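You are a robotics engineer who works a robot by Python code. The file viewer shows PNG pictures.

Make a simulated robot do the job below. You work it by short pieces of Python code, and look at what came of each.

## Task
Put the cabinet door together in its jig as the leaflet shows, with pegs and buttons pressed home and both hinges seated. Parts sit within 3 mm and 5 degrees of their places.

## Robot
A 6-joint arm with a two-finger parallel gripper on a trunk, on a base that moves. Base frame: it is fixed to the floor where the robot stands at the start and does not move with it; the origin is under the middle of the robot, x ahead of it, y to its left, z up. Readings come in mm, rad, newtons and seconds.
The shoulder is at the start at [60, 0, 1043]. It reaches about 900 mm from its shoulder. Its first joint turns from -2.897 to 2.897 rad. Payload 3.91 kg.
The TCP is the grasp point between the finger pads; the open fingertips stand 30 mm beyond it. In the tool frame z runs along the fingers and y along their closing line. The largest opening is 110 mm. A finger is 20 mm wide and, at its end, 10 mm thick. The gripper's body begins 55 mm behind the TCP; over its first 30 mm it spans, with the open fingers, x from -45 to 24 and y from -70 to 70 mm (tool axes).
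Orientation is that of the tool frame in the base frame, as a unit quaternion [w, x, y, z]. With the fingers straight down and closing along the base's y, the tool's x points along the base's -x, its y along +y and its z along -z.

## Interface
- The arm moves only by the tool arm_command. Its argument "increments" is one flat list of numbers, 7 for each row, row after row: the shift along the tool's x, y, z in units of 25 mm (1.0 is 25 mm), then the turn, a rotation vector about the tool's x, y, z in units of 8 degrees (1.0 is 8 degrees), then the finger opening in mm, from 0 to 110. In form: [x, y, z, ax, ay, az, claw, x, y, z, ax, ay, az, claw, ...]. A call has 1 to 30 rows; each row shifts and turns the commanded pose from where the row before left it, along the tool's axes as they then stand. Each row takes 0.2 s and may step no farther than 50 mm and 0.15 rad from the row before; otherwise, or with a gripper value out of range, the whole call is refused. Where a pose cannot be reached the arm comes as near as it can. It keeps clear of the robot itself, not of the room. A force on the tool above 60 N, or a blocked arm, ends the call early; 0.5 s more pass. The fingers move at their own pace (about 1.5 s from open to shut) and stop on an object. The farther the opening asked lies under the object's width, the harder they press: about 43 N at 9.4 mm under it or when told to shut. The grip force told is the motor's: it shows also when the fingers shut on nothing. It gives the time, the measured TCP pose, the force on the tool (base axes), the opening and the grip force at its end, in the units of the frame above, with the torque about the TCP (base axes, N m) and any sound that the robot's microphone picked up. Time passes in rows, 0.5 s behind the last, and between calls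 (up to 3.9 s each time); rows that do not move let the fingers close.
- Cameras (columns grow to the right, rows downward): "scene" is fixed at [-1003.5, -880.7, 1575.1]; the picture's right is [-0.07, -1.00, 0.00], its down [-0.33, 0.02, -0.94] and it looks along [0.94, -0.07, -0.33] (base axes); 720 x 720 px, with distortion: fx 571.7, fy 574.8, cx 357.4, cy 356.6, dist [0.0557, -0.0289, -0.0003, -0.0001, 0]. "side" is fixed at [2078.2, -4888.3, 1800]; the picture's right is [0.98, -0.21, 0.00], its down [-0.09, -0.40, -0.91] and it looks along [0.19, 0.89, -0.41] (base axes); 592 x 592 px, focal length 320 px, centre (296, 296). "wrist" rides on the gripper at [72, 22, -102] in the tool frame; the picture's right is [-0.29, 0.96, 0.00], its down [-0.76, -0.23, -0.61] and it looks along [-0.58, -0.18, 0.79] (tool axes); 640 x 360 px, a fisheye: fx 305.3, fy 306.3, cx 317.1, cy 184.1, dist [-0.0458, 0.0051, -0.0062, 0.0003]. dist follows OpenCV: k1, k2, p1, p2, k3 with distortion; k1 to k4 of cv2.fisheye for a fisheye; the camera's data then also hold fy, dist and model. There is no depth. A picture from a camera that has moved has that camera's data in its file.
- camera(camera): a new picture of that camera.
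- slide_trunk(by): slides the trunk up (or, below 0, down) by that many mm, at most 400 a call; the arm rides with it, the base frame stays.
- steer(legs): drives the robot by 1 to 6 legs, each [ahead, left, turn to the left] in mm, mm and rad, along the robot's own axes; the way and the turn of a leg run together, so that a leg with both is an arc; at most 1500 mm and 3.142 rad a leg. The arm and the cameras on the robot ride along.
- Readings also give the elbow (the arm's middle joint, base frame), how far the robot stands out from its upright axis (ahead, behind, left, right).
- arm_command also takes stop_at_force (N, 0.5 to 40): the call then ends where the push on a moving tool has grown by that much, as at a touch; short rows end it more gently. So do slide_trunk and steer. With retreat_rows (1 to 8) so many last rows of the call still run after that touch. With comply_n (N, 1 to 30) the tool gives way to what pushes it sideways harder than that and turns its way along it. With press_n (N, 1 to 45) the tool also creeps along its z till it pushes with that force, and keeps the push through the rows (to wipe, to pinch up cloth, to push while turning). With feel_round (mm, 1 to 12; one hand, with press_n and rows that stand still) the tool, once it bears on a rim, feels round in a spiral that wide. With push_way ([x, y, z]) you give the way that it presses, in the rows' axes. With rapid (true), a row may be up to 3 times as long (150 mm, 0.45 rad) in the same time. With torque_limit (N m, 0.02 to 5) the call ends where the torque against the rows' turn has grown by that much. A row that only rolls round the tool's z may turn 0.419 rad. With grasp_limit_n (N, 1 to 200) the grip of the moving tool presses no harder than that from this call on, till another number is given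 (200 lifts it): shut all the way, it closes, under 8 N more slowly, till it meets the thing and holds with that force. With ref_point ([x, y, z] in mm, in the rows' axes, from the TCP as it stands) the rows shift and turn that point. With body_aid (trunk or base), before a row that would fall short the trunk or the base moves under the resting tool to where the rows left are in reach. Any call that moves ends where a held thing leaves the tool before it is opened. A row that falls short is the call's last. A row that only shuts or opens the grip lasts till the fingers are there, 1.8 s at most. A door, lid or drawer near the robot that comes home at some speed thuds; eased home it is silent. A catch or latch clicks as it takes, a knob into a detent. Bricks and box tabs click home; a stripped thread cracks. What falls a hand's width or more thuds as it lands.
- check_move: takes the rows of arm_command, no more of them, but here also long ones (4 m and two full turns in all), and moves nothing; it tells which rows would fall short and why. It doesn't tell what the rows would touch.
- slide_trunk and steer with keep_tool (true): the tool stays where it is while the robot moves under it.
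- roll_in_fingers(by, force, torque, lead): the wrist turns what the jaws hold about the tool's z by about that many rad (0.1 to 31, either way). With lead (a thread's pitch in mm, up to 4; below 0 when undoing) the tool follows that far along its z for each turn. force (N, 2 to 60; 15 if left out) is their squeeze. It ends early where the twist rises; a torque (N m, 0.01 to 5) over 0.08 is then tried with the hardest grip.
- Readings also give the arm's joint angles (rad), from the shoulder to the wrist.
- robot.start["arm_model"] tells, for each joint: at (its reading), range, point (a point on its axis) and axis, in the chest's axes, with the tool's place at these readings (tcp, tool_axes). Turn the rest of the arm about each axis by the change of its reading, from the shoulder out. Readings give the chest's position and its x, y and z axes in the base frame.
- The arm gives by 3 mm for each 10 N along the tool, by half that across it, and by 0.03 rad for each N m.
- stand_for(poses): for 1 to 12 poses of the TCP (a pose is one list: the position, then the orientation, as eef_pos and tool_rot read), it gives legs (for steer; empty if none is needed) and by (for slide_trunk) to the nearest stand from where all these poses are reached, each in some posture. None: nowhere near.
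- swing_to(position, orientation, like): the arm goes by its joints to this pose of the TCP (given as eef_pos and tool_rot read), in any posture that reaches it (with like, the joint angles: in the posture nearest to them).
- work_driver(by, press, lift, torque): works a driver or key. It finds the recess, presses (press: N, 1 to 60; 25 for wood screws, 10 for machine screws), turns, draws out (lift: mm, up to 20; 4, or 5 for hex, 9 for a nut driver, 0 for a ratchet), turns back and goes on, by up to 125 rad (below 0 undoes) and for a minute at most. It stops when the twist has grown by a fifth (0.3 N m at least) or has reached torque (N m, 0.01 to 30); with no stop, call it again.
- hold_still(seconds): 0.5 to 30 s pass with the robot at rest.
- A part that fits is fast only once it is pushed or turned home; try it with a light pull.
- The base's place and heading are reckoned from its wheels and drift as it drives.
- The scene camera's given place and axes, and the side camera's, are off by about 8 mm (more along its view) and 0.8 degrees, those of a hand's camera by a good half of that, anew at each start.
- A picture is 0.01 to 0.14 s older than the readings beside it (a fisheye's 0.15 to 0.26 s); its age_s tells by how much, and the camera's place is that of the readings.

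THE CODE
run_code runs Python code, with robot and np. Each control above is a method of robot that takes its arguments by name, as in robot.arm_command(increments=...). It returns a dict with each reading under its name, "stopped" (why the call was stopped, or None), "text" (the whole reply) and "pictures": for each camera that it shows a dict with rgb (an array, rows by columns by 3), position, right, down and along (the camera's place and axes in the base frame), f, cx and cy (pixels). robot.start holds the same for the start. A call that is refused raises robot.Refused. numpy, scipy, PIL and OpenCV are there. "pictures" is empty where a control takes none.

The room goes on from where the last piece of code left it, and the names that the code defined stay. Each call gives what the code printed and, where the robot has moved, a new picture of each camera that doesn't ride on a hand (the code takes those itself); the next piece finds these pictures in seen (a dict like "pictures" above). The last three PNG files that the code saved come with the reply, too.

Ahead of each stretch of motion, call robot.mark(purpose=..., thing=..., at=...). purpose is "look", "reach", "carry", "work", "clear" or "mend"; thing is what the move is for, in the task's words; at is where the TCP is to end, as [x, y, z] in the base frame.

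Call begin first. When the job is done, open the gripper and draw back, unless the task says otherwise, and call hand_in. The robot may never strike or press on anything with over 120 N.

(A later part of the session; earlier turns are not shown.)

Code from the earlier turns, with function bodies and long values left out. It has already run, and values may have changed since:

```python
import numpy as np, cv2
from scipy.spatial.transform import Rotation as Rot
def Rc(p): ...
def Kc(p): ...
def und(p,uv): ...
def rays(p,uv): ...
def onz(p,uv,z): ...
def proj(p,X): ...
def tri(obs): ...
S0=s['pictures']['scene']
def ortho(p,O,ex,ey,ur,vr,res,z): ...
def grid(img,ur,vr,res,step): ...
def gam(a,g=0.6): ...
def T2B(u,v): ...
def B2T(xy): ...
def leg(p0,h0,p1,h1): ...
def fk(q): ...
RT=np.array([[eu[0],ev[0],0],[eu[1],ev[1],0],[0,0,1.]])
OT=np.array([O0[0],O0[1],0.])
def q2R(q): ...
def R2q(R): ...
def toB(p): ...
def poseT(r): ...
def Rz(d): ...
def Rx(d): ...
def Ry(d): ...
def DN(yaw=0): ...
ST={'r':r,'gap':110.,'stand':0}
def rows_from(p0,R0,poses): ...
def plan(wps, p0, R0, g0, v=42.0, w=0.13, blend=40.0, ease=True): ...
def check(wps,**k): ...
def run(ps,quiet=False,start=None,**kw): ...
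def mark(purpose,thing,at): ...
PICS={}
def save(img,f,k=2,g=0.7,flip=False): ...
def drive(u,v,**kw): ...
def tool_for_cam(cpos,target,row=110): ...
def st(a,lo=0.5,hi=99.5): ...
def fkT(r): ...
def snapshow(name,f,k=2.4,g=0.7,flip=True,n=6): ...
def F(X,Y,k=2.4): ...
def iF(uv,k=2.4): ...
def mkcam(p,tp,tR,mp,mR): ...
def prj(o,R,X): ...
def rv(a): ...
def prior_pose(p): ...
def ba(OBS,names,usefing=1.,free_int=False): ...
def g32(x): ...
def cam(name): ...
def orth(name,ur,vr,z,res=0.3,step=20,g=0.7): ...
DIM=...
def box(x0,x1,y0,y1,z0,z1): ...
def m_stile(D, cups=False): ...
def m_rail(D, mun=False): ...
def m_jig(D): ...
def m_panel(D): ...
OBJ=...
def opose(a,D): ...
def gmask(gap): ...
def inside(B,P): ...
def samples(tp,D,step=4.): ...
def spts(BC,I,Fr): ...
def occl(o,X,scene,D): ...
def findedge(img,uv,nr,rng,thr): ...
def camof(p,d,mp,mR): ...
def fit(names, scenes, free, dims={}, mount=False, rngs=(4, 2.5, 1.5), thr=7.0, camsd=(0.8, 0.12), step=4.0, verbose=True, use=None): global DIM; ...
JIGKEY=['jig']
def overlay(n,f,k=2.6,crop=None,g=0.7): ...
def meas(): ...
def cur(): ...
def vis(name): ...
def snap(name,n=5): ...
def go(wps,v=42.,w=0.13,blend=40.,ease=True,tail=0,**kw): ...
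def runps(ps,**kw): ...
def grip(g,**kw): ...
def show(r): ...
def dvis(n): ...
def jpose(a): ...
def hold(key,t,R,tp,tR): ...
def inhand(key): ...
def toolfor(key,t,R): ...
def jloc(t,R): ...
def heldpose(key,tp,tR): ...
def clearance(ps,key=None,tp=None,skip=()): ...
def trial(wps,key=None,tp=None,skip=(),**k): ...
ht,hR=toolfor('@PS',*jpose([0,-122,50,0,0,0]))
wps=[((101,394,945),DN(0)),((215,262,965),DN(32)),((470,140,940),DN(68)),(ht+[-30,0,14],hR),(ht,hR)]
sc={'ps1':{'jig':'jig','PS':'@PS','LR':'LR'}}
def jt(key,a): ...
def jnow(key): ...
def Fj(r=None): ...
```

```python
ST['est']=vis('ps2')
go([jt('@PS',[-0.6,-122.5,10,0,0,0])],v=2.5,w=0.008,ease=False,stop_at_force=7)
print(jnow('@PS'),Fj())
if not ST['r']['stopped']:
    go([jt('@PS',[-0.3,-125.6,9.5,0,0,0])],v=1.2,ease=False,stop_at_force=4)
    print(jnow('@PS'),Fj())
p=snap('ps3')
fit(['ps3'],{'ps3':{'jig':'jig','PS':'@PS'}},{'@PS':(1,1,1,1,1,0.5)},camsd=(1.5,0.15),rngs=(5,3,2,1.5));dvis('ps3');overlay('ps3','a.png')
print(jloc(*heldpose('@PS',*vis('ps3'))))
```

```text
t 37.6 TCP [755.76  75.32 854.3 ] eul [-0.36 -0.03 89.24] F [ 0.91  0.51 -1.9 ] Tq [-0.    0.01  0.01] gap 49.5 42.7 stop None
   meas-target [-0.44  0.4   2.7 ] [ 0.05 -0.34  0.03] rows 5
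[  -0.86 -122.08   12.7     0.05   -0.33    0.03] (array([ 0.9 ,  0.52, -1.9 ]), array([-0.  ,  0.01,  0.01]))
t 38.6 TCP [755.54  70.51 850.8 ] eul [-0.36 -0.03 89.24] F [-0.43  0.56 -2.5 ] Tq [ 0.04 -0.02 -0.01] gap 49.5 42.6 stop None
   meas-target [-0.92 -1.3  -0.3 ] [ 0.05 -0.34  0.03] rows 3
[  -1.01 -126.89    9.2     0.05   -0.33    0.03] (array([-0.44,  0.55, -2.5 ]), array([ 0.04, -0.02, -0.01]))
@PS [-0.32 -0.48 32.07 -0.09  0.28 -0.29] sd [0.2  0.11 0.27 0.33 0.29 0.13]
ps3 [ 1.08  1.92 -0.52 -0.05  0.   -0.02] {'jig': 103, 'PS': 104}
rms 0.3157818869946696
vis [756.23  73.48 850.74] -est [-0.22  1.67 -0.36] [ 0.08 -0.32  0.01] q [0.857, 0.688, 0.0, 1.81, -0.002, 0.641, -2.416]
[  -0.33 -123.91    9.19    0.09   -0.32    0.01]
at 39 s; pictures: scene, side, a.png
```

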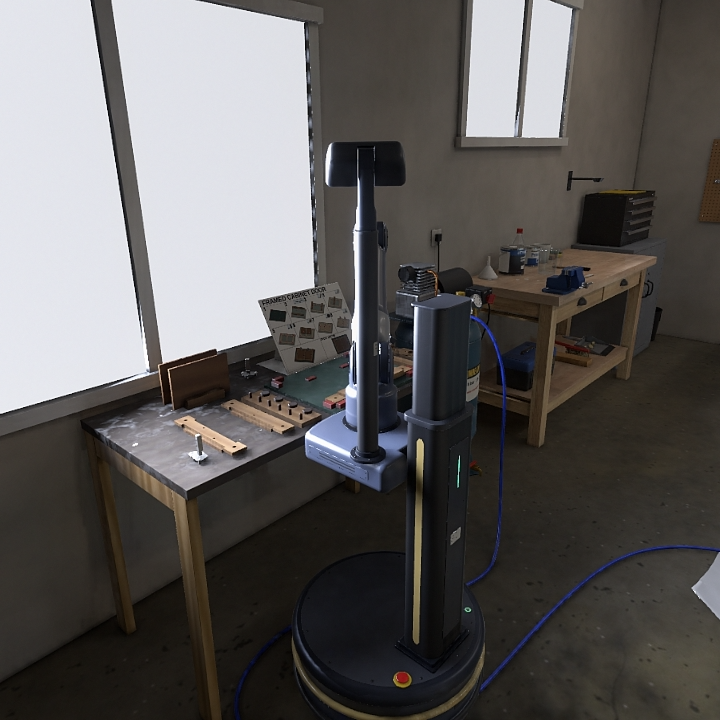

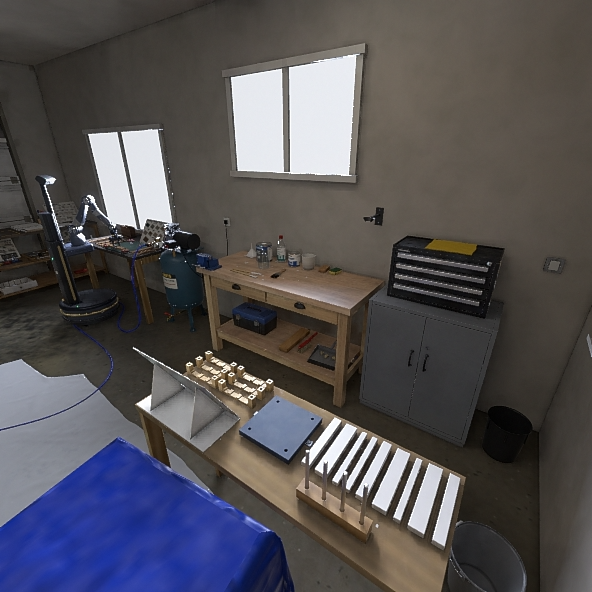

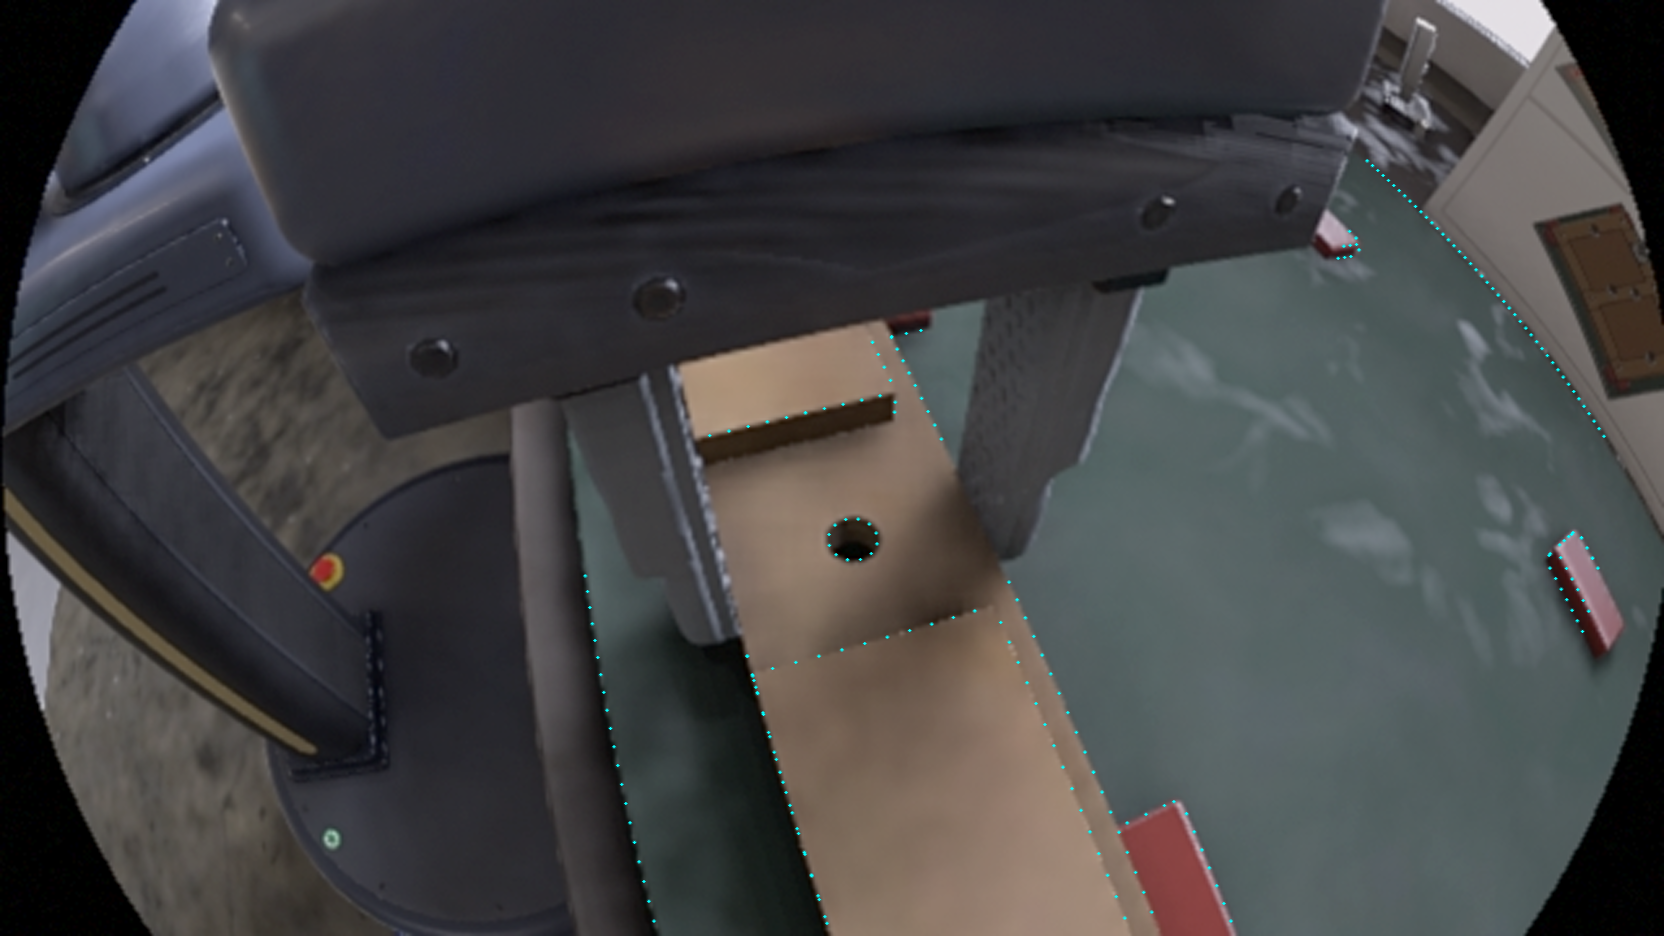

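```python
ST['est']=vis('ps3')
go([jt('@PS',[-0.2,-126.3,8.5,0,0,0])],v=1.0,ease=False,stop_at_force=4)
print(jnow('@PS'),Fj())
p=snap('ps4');fit(['ps4'],{'ps4':{'jig':'jig','PS':'@PS'}},{},camsd=(1.5,0.15),rngs=(4,2,1.5),use=['jig']);a=jloc(*heldpose('@PS',*vis('ps4')));print(a)
if a[1]<-124.7:
    ST['est']=vis('ps4')
    go([jt('@PS',[a[0],a[1],-3,0,0,0])],v=2.5,ease=False,stop_at_force=8)
    print(jnow('@PS'),Fj())
    p=snap('ps5');fit(['ps5'],{'ps5':{'jig':'jig','PS':'@PS'}},{'@PS':(1,1,1,1,1,0.5)},camsd=(1.5,0.15),rngs=(4,2,1.5));print(jloc(*heldpose('@PS',*vis('ps5'))));overlay('ps5','a.png')
```

```text
t 40.0 TCP [756.94  71.8  852.3 ] eul [ 0.    0.   89.24] F [ 0.41  1.56 -2.2 ] Tq [ 0.02 -0.04 -0.02] gap 49.5 43.1 stop stopped in row 3: the force on the tool changed by as much as was asked; the commanded pose now lies on the row's line, as far along as the tool got
   >> stopped in row 3: the force on the tool changed by as much as was asked; the commanded pose now lies on the row's line, as far along as the tool got
   meas-target [0.44 0.66 2.26] [0.02 0.02 0.03] rows 3
[   0.21 -125.62   10.76    0.02    0.02    0.03] (array([ 0.38,  1.57, -2.2 ]), array([ 0.02, -0.03, -0.02]))
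ps4 [ 0.07  0.41 -1.48 -0.09  0.04  0.01] {'jig': 99}
rms 0.33339592288875364
[  -0.01 -125.25    9.1    -0.1     0.04    0.06]
t 41.9 TCP [756.16  71.86 842.3 ] eul [ 0.    0.   89.24] F [ 0.21 -0.21 -1.2 ] Tq [ 0.01 -0.05 -0.02] gap 49.5 42.5 stop stopped in row 5: the force on the tool changed by as much as was asked; the commanded pose now lies on the row's line, as far along as the tool got
   >> stopped in row 5: the force on the tool changed by as much as was asked; the commanded pose now lies on the row's line, as far along as the tool got
   meas-target [-0.55 -0.33  3.76] [0.02 0.02 0.03] rows 5
[  -0.57 -125.57    0.76    0.02    0.02    0.03] (array([ 0.22, -0.21, -1.2 ]), array([ 0.01, -0.05, -0.02]))
@PS [-0.34 -0.5  32.1  -0.11  0.3  -0.29] sd [0.21 0.11 0.27 0.33 0.3  0.13]
ps5 [ 1.22  0.48 -0.81 -0.07 -0.01  0.02] {'jig': 91, 'PS': 105}
rms 0.2766215348787104
[  -0.15 -124.87   -0.09   -0.11    0.03   -0.  ]
at 42 s; pictures: scene, side, a.png
```

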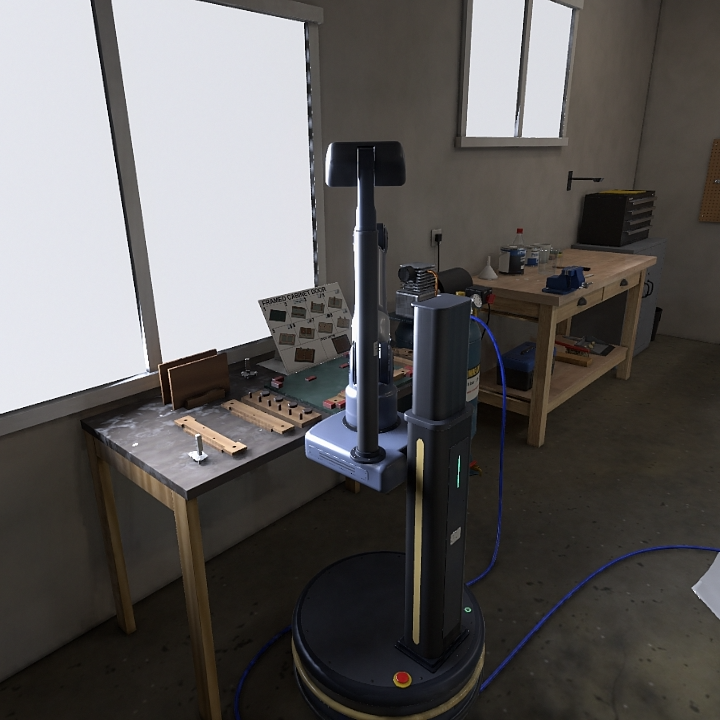

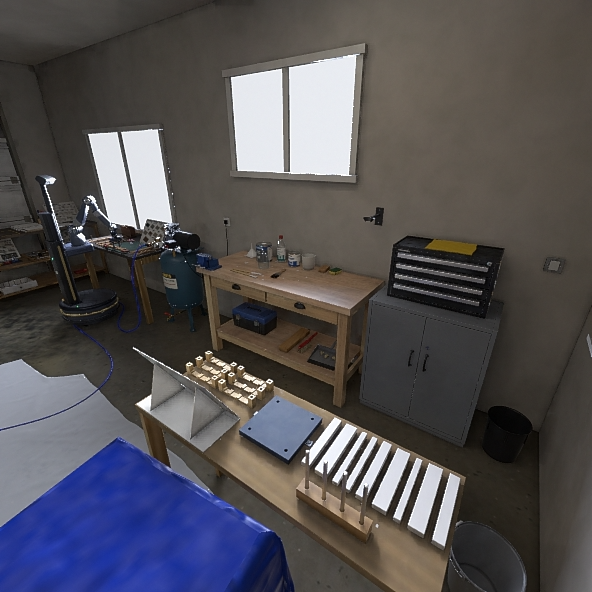

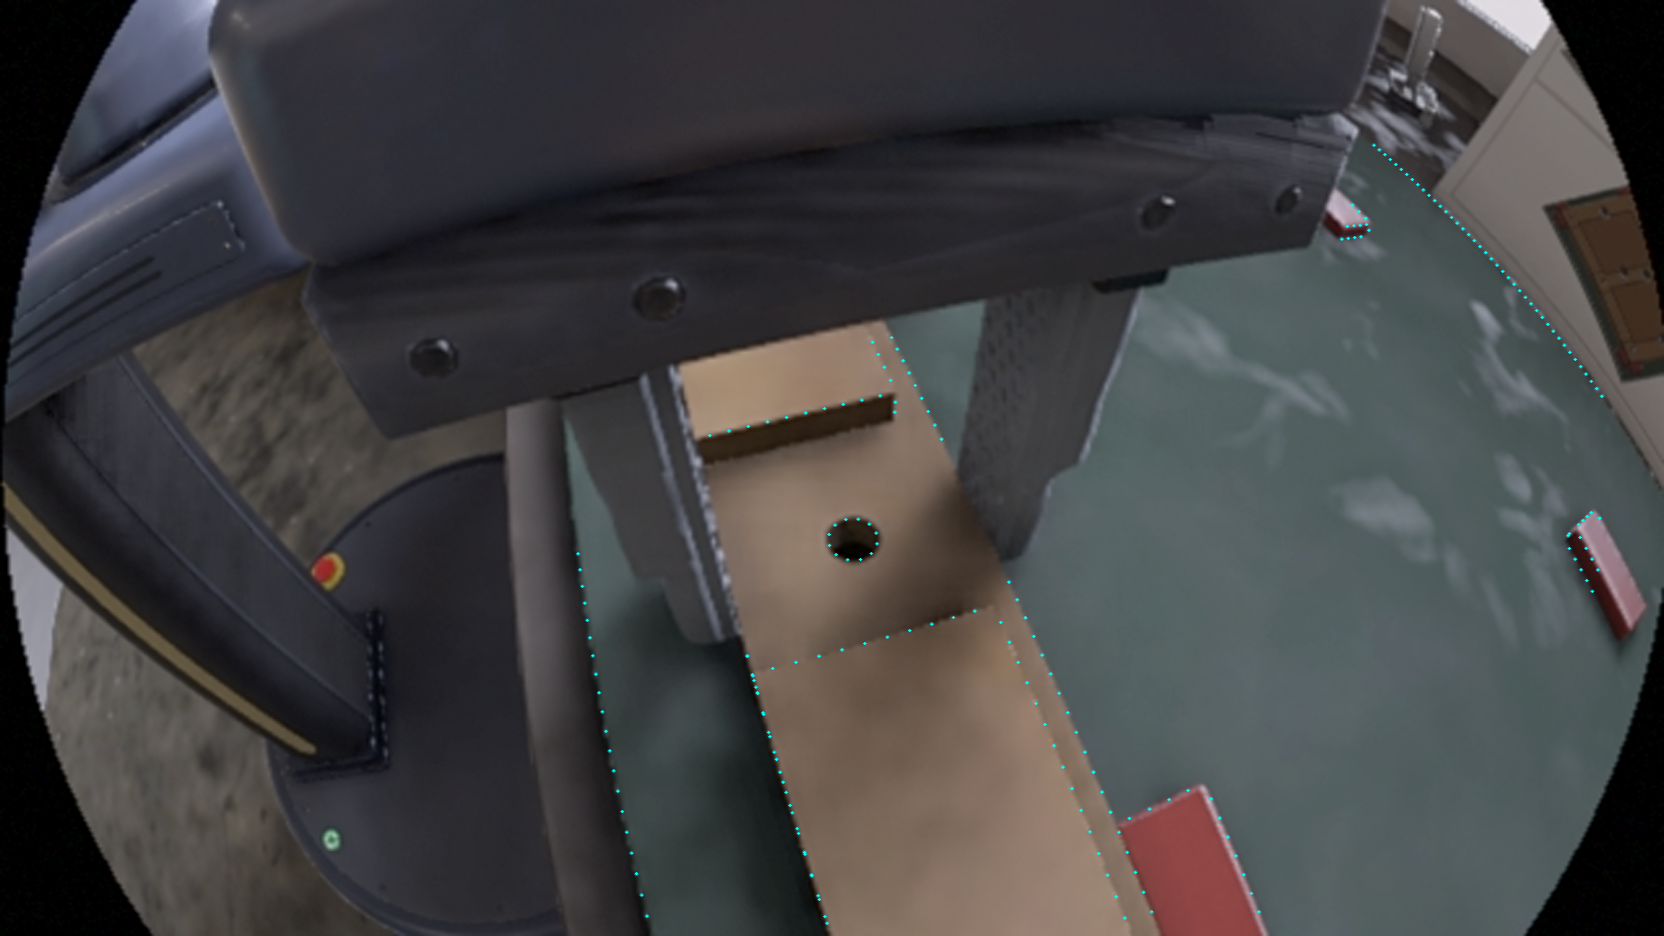

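```python
def sceneT(S):
    c=dict(S);c['position']=RT.T@(S['position']-OT)
    for k in('right','down','along'):c[k]=RT.T@S[k]
    return c
print('plate',tri([(cam('jig2'),F(1338,346)),(cam('jig3'),F(1378,216)),(cam('mid1'),F(1436,183))]),tri([(cam('jig1'),F(1280,387)),(sceneT(S0),(427,327))]),tri([(cam('jig1'),F(1395,345)),(sceneT(S0),(447,311))]))
OBJ['#PS']=[-0.1,-125,0,0,0,0]
ST['est']=vis('ps5');p0,R0=cur()
mark('clear','the plain stile',p0+[0,0,60])
grip(72)
mark('reach','the hinge stile',(1131,264,830))
go([(p0+[0,0,55],R0,72),((800,120,960),DN(45)),((880,175,975),DN(0))],tail=1)
p=snap('h0');sc0={'jig':'jig','PS':'#PS','RR':'RR','HS':'HS'}
fit(['h0'],{'h0':sc0},{'#PS':(0.5,0.5,1,0,0,0.2)},camsd=(1,0.15),rngs=(4,2,1.5));dvis('h0');overlay('h0','a.png')
```

```text
plate (array([1300.88,  473.22,  879.61]), [0.74, 0.31, 0.89]) (array([1264.27,  188.84,  905.49]), [10.03, 10.03]) (array([1389.67,  172.73,  945.37]), [12.39, 12.39])
t 42.4 TCP [755.74  71.57 841.9 ] eul [ 0.    0.   89.13] F [ 0.07  0.07 -0.2 ] Tq [-0.01 -0.01 -0.02] gap 72.5 0.0 stop None
   >> mean force: [-0.2, 0.02, -0.34]
   meas-target [-0.86 -1.03  0.42] [ 0.11  0.02 -0.07] rows 1
t 45.9 TCP [879.11 172.89 977.5 ] eul [-0.04 -0.11 -0.19] F [0.49 0.36 0.5 ] Tq [ 0.01 -0.03  0.06] gap 72.5 0.0 stop None
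   meas-target [-0.89 -2.11  2.5 ] [-0.04 -0.11 -0.19] rows 16
#PS [   0.08 -125.16    0.29    0.      0.     -0.09] sd [0.39 0.39 0.88 0.   0.   0.13]
h0 [-0.08 -0.84 -0.64  0.12 -0.12  0.08] {'jig': 278, 'PS': 31, 'RR': 149, 'HS': 299}
rms 0.1941887510232274
vis [878.79 172.5  977.02] -est [-1.21 -2.5   2.02] [ 0.12 -0.18 -0.04] q [0.864, 0.792, 0.0, 1.108, 0.0, 1.239, -0.866]
at 46 s; pictures: scene, side, a.png
```

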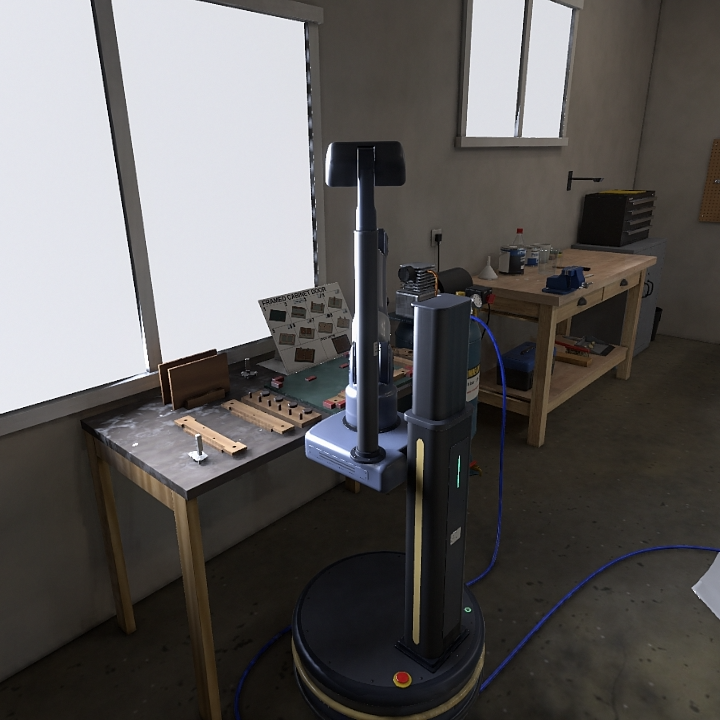

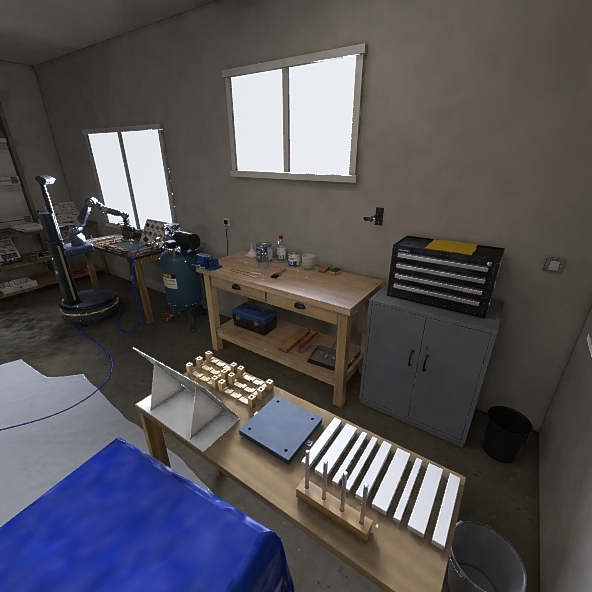

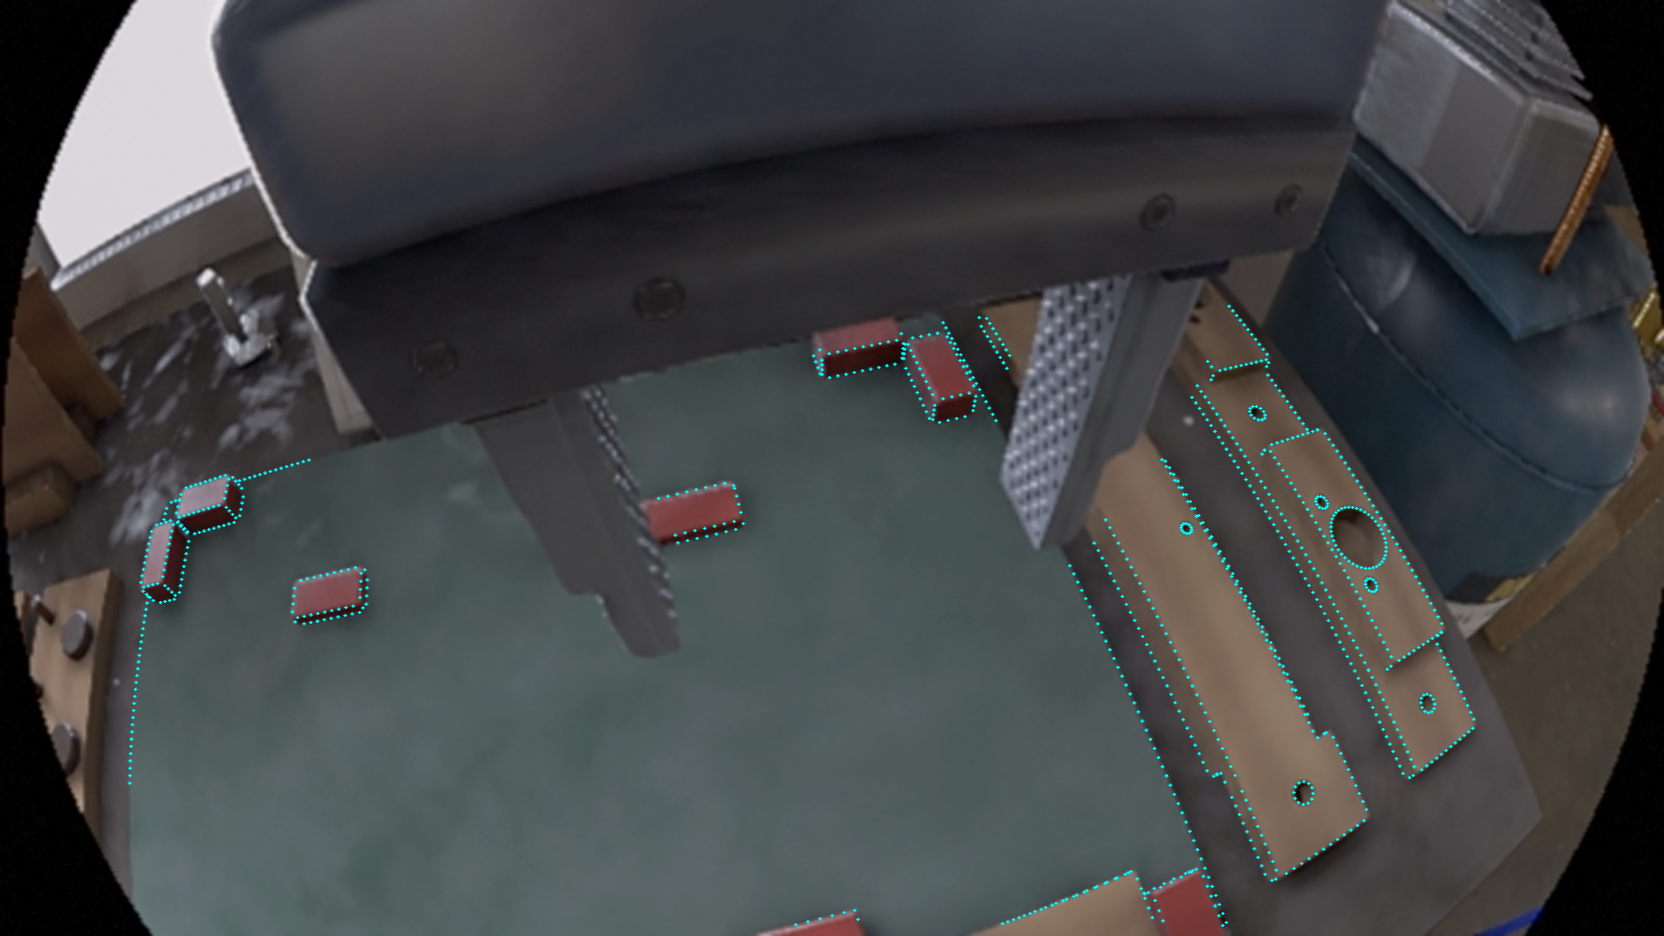

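```python
OBJ['#PS']=[0,-125,0,0,0,0]
ST['est']=None
drive(680,-238)
p=snap('h1');save(p['rgb'],'b.png',2.4,flip=True)
fit(['h1'],{'h1':sc0},{},camsd=(5,0.3),rngs=(10,7,4,2,1.5));dvis('h1');overlay('h1','a.png')
```

```text
t 47.7 TCP [1100.16  180.42  978.2 ] eul [ 0.06 -0.15  0.06] F [-0.    0.42  1.  ] Tq [-0.04 -0.03 -0.01] gap 72.5 0.0 stop None
base [ 686.66 -234.42] -0.05982312888614146 1042.9
h1 [ 1.92 -1.58 -1.74  0.09  0.22 -0.03] {'jig': 162, 'RR': 105, 'HS': 264}
rms 0.23296834558749316
vis [1101.51  178.01  976.56] -est [ 1.35 -2.41 -1.64] [ 0.07  0.2  -0.08] q [0.864, 0.791, 0.0, 1.11, 0.0, 1.239, -0.866]
at 48 s; pictures: scene, side, b.png, a.png
```

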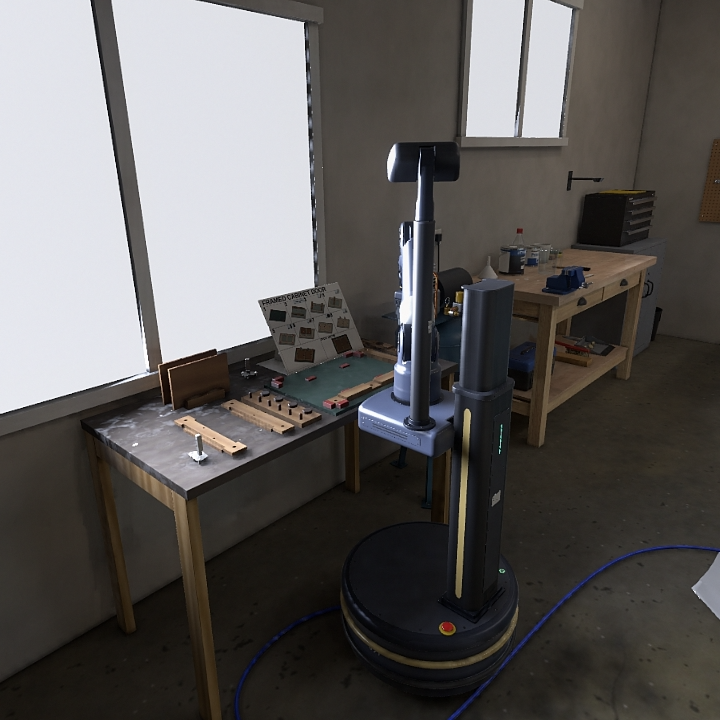

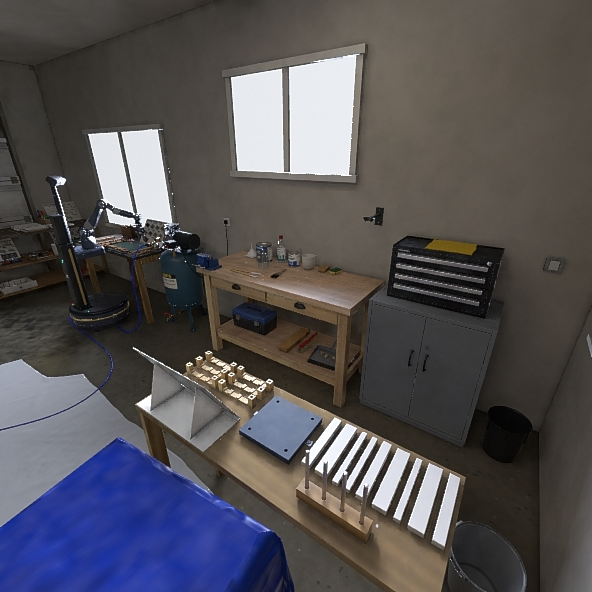

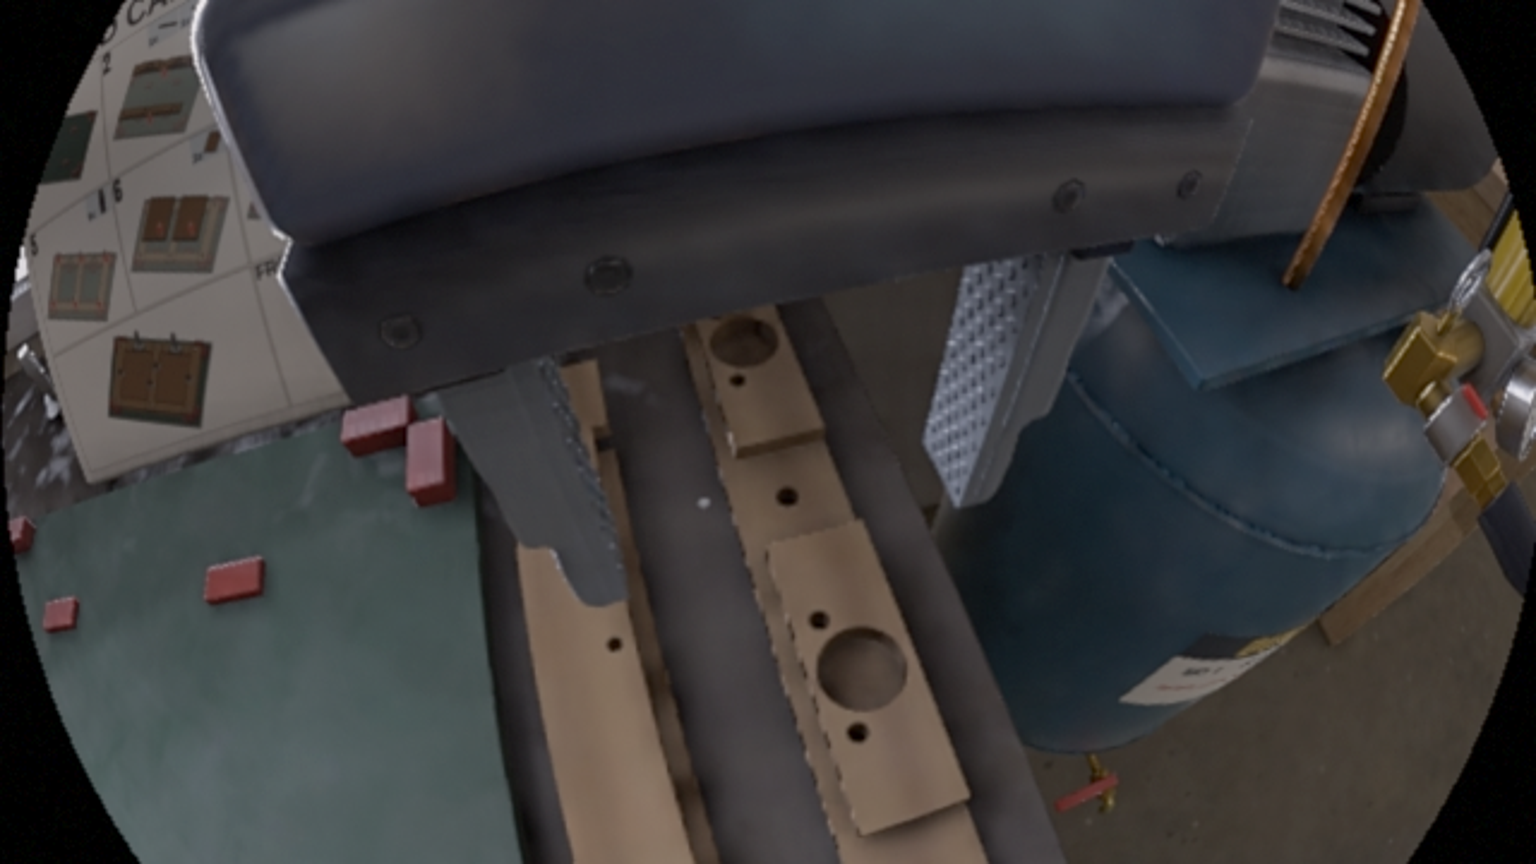

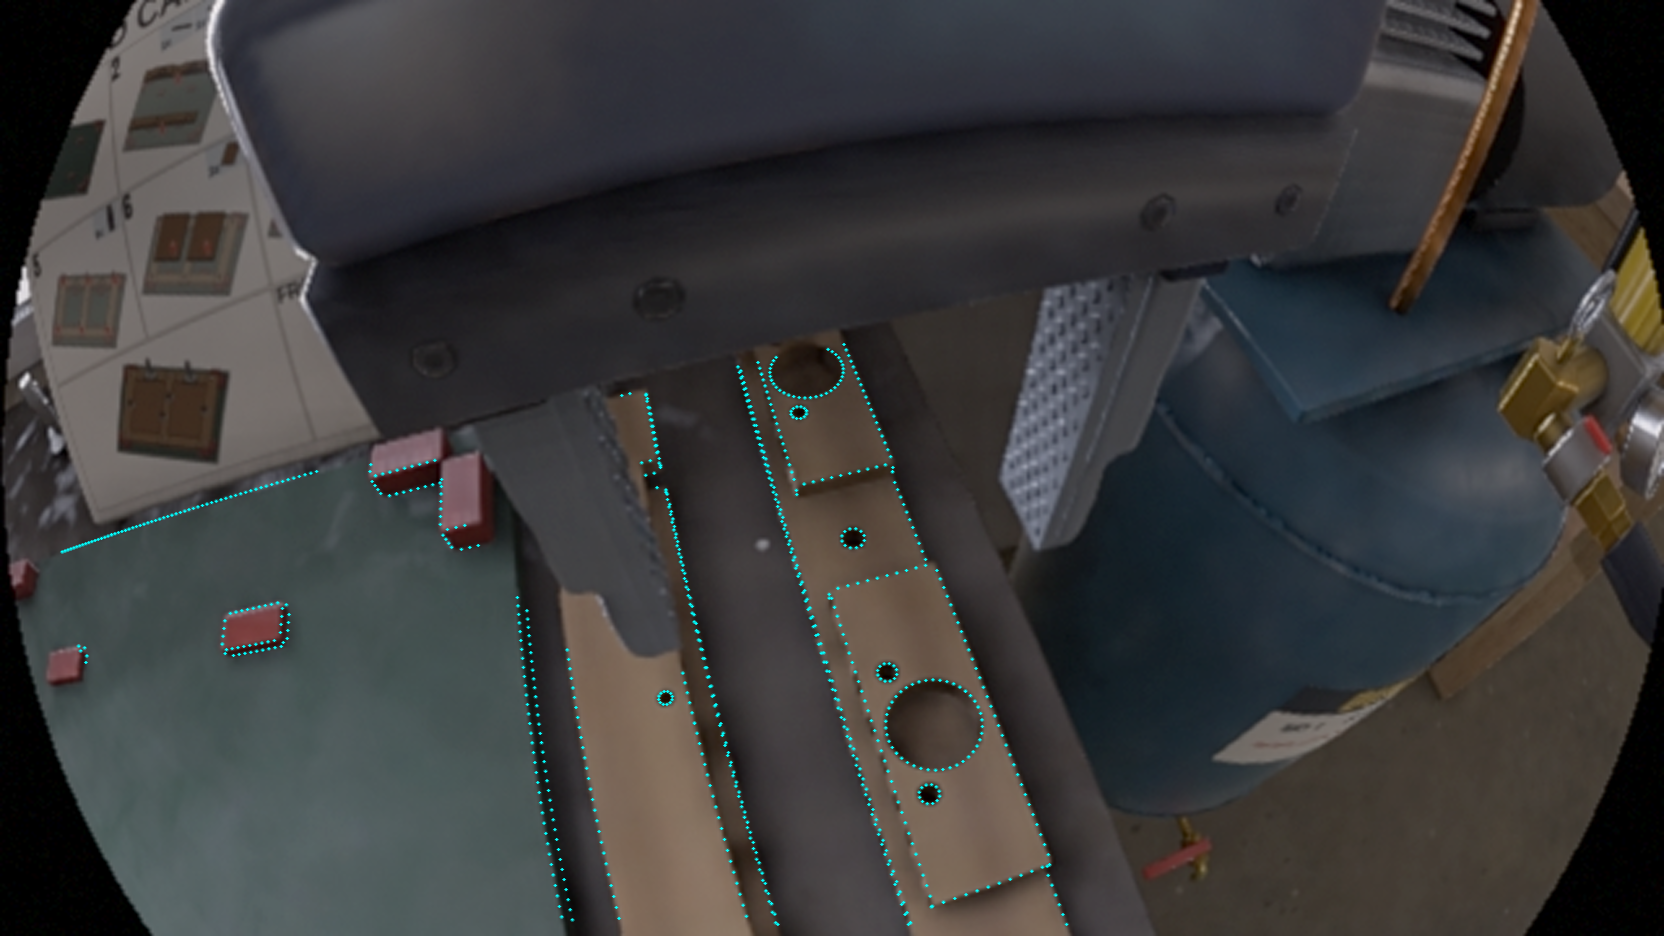

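```python
def shiftframe(d,yaw=0.,about=(760,200)):
    global OT,RT
    # new T coords = Rz(yaw)(old-about)+about+d
    c=np.array([about[0],about[1],0.]);d=np.array([d[0],d[1],d[2] if len(d)>2 else 0.]);Rr=Rz(yaw)
    RTn=RT@Rr.T;OT=OT+RT@c-RTn@(c+d);RT=RTn
ST['est']=vis('h1');shiftframe((1.0,-1.3))
def look(n,scene,free={},camsd=(1.5,0.2),rngs=(5,3,2,1.5),f='a.png',use=None,dims={},setest=True,**k):
    p=snap(n);fit([n],{n:scene},free,camsd=camsd,rngs=rngs,use=use,dims=dims,**k);dvis(n)
    if f: overlay(n,f)
    if setest: ST['est']=vis(n)
    for tp,key in scene.items():
        if key[0]=='@': print('   held in jig frame',jloc(*heldpose(key,*vis(n))))
    return p
a=OBJ['HS'];gp=np.array([a[0],a[1],DIM['z0']+31.8]);gR=DN(a[5]-90)
wps=[(gp+[0,-8,70],gR,72),(gp+[0,0,22],gR,72)];trial(wps)
mark('reach','the hinge stile',gp)
go(wps,tail=1)
look('h2',sc0,use=['HS','RR'])
```

```text
clearance {'panels': (637, 1), 'hingeA': (911, 0), 'hingeB': (479, 4), 'pegs': (573, 4), 'chest': (311, 0), 'armbase': (353, 0), 'leaflet': (114, 4)}
5 every row is in reach
t 49.7 TCP [1129.79  267.06  851.5 ] eul [-0.15 -0.06 -0.92] F [ 0.21 -0.07  0.3 ] Tq [-0.05  0.02 -0.01] gap 72.5 0.1 stop None
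   meas-target [-1.01  2.65 -0.52] [-0.15 -0.06  0.07] rows 6
h2 [-1.26 -0.89 -1.06  0.11 -0.15 -0.05] {'RR': 74, 'HS': 175}
rms 0.32216687061524124
vis [1128.78  265.6   850.7 ] -est [-2.02  1.19 -1.31] [-0.07 -0.25 -0.03] q [0.787, 1.18, 0.0, 0.766, -0.003, 1.194, -0.77]
at 50 s; pictures: scene, side, a.png
```

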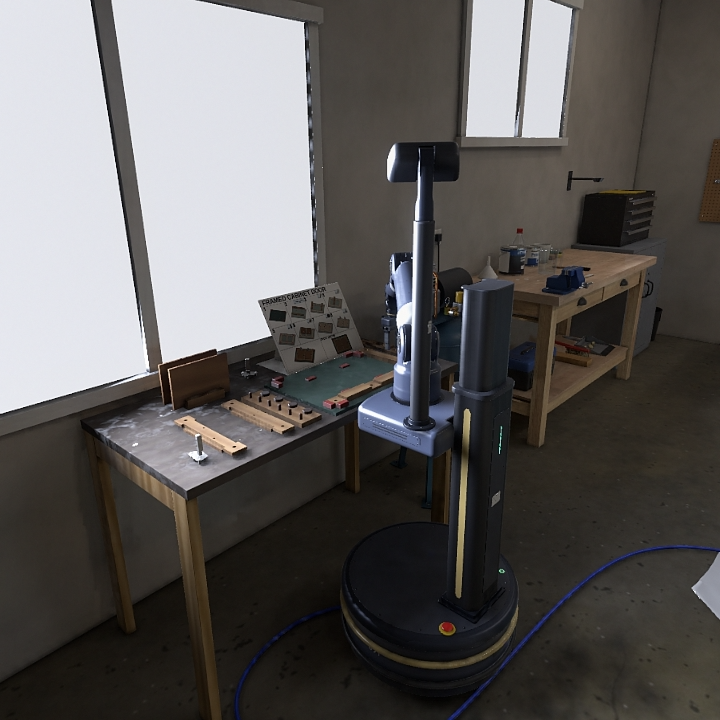

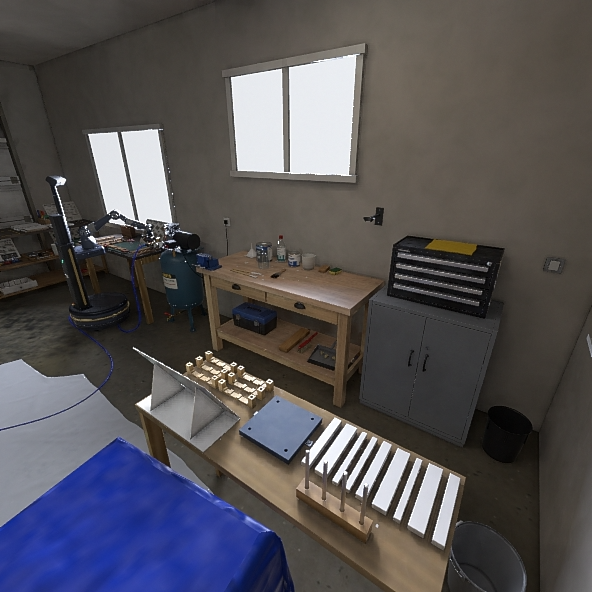

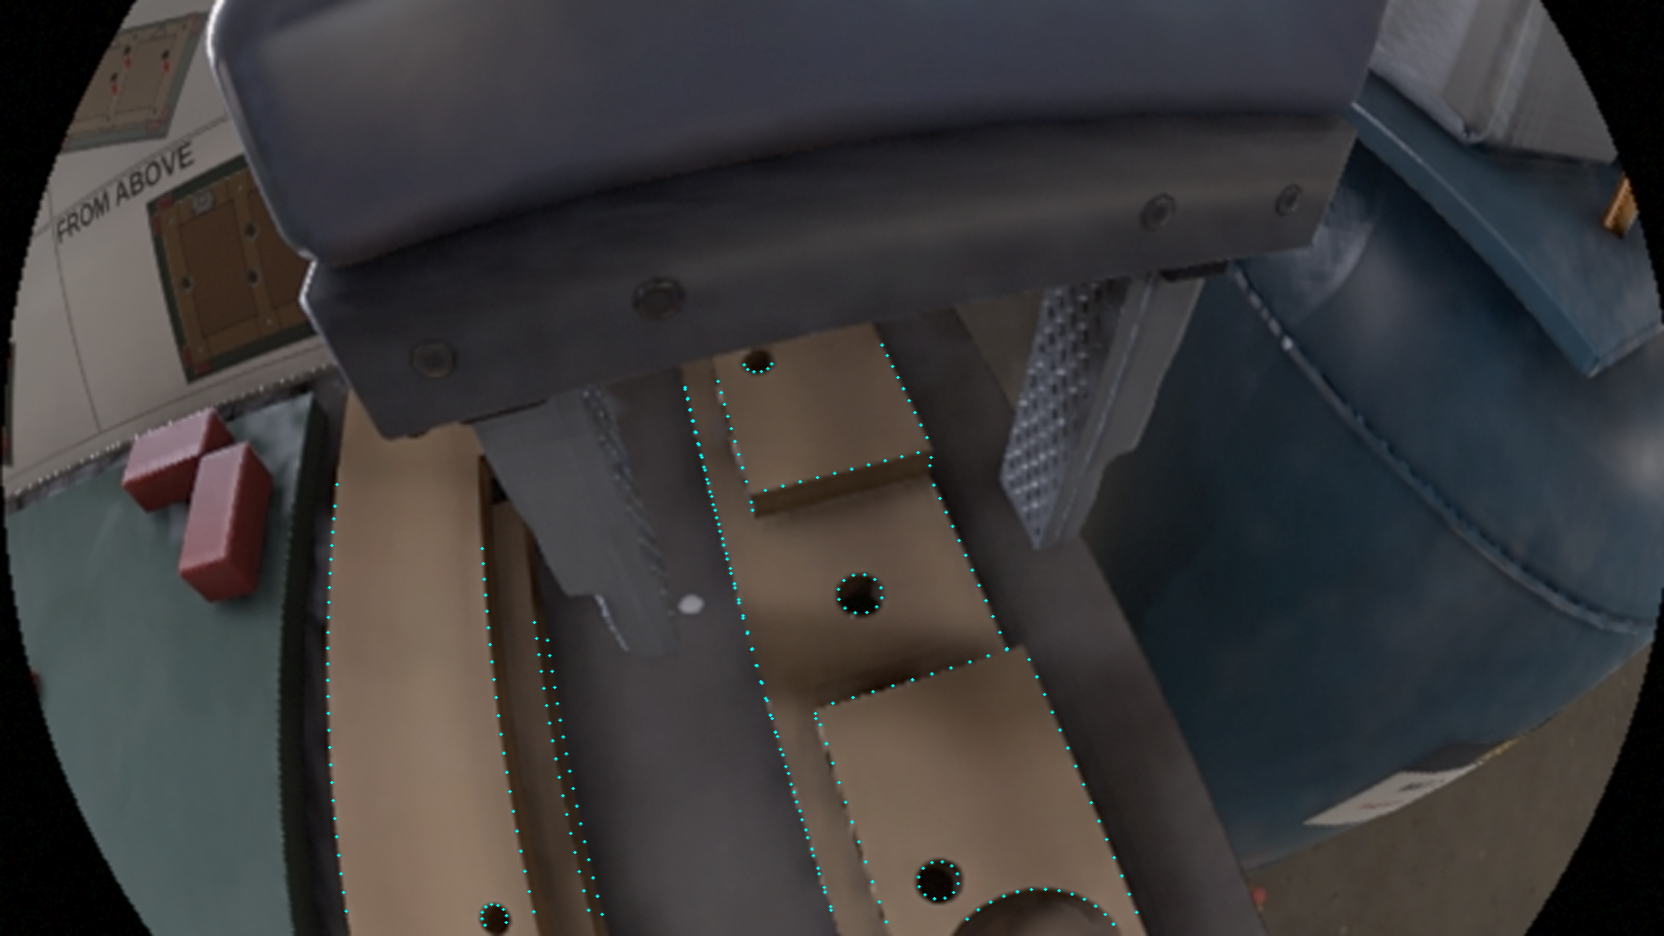

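```python
def blend_est(n,f=0.6):
    t,R=vis(n);e=PICS[n]['est'];ST['est']=(f*t+(1-f)*e[0],Rot.from_matrix([R,e[1]]).mean([f,1-f]).as_matrix())
blend_est('h2')
go([(gp,gR,72)],v=9)
grip(0)
hold('@HS',*opose(OBJ['HS'],DIM),*cur())
p=snap('h3');fit(['h3'],{'h3':{'HS':'@HS'}},{'@HS':(1.5,1,1.5,0.5,0.5,0.5)},camsd=(0,0));overlay('h3','a.png')
p0,R0=cur()
ht,hR=jt('@HS',[0,122,36,0,0,180]);print(ht)
wps=[(p0+[0,-4,70],R0),((1105,165,915),DN(6)),((900,190,915),DN(58)),(ht+[5,-25,22],hR),(ht,hR)]
trial(wps,'@HS','HS',v=36,w=0.11)
```

```text
t 50.8 TCP [1131.57  265.46  832.3 ] eul [-0.15 -0.06 -0.92] F [-0.14 -0.14  0.7 ] Tq [-0.01 -0.    0.02] gap 72.5 0.1 stop None
   meas-target [0.77 1.04 2.28] [-0.15 -0.06  0.07] rows 4
t 52.0 TCP [1131.79  265.11  832.1 ] eul [-0.32  0.13 -1.02] F [-0.26 -1.7  -0.6 ] Tq [ 0.06  0.01 -0.01] gap 49.5 42.4 stop None
   >> mean force: [0.09, 0.06, -0.06]
   meas-target [0.99 0.69 2.08] [-0.32  0.13 -0.04] rows 1
@HS [-1.36 -0.59 33.94  0.01  0.18 -0.08] sd [0.13 0.12 0.22 0.36 0.24 0.13]
h3 [0. 0. 0. 0. 0. 0.] {'HS': 119}
rms 0.3523615066870367
[762.02 319.25 879.41]
clearance {'panels': (153, 19), 'hingeA': (449, 18), 'hingeB': (122, 19), 'pegs': (69, 19), 'chest': (195, 12), 'armbase': (248, 12), 'leaflet': (6, 2)}
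20 every row is in reach
at 52 s; pictures: scene, side, a.png
```

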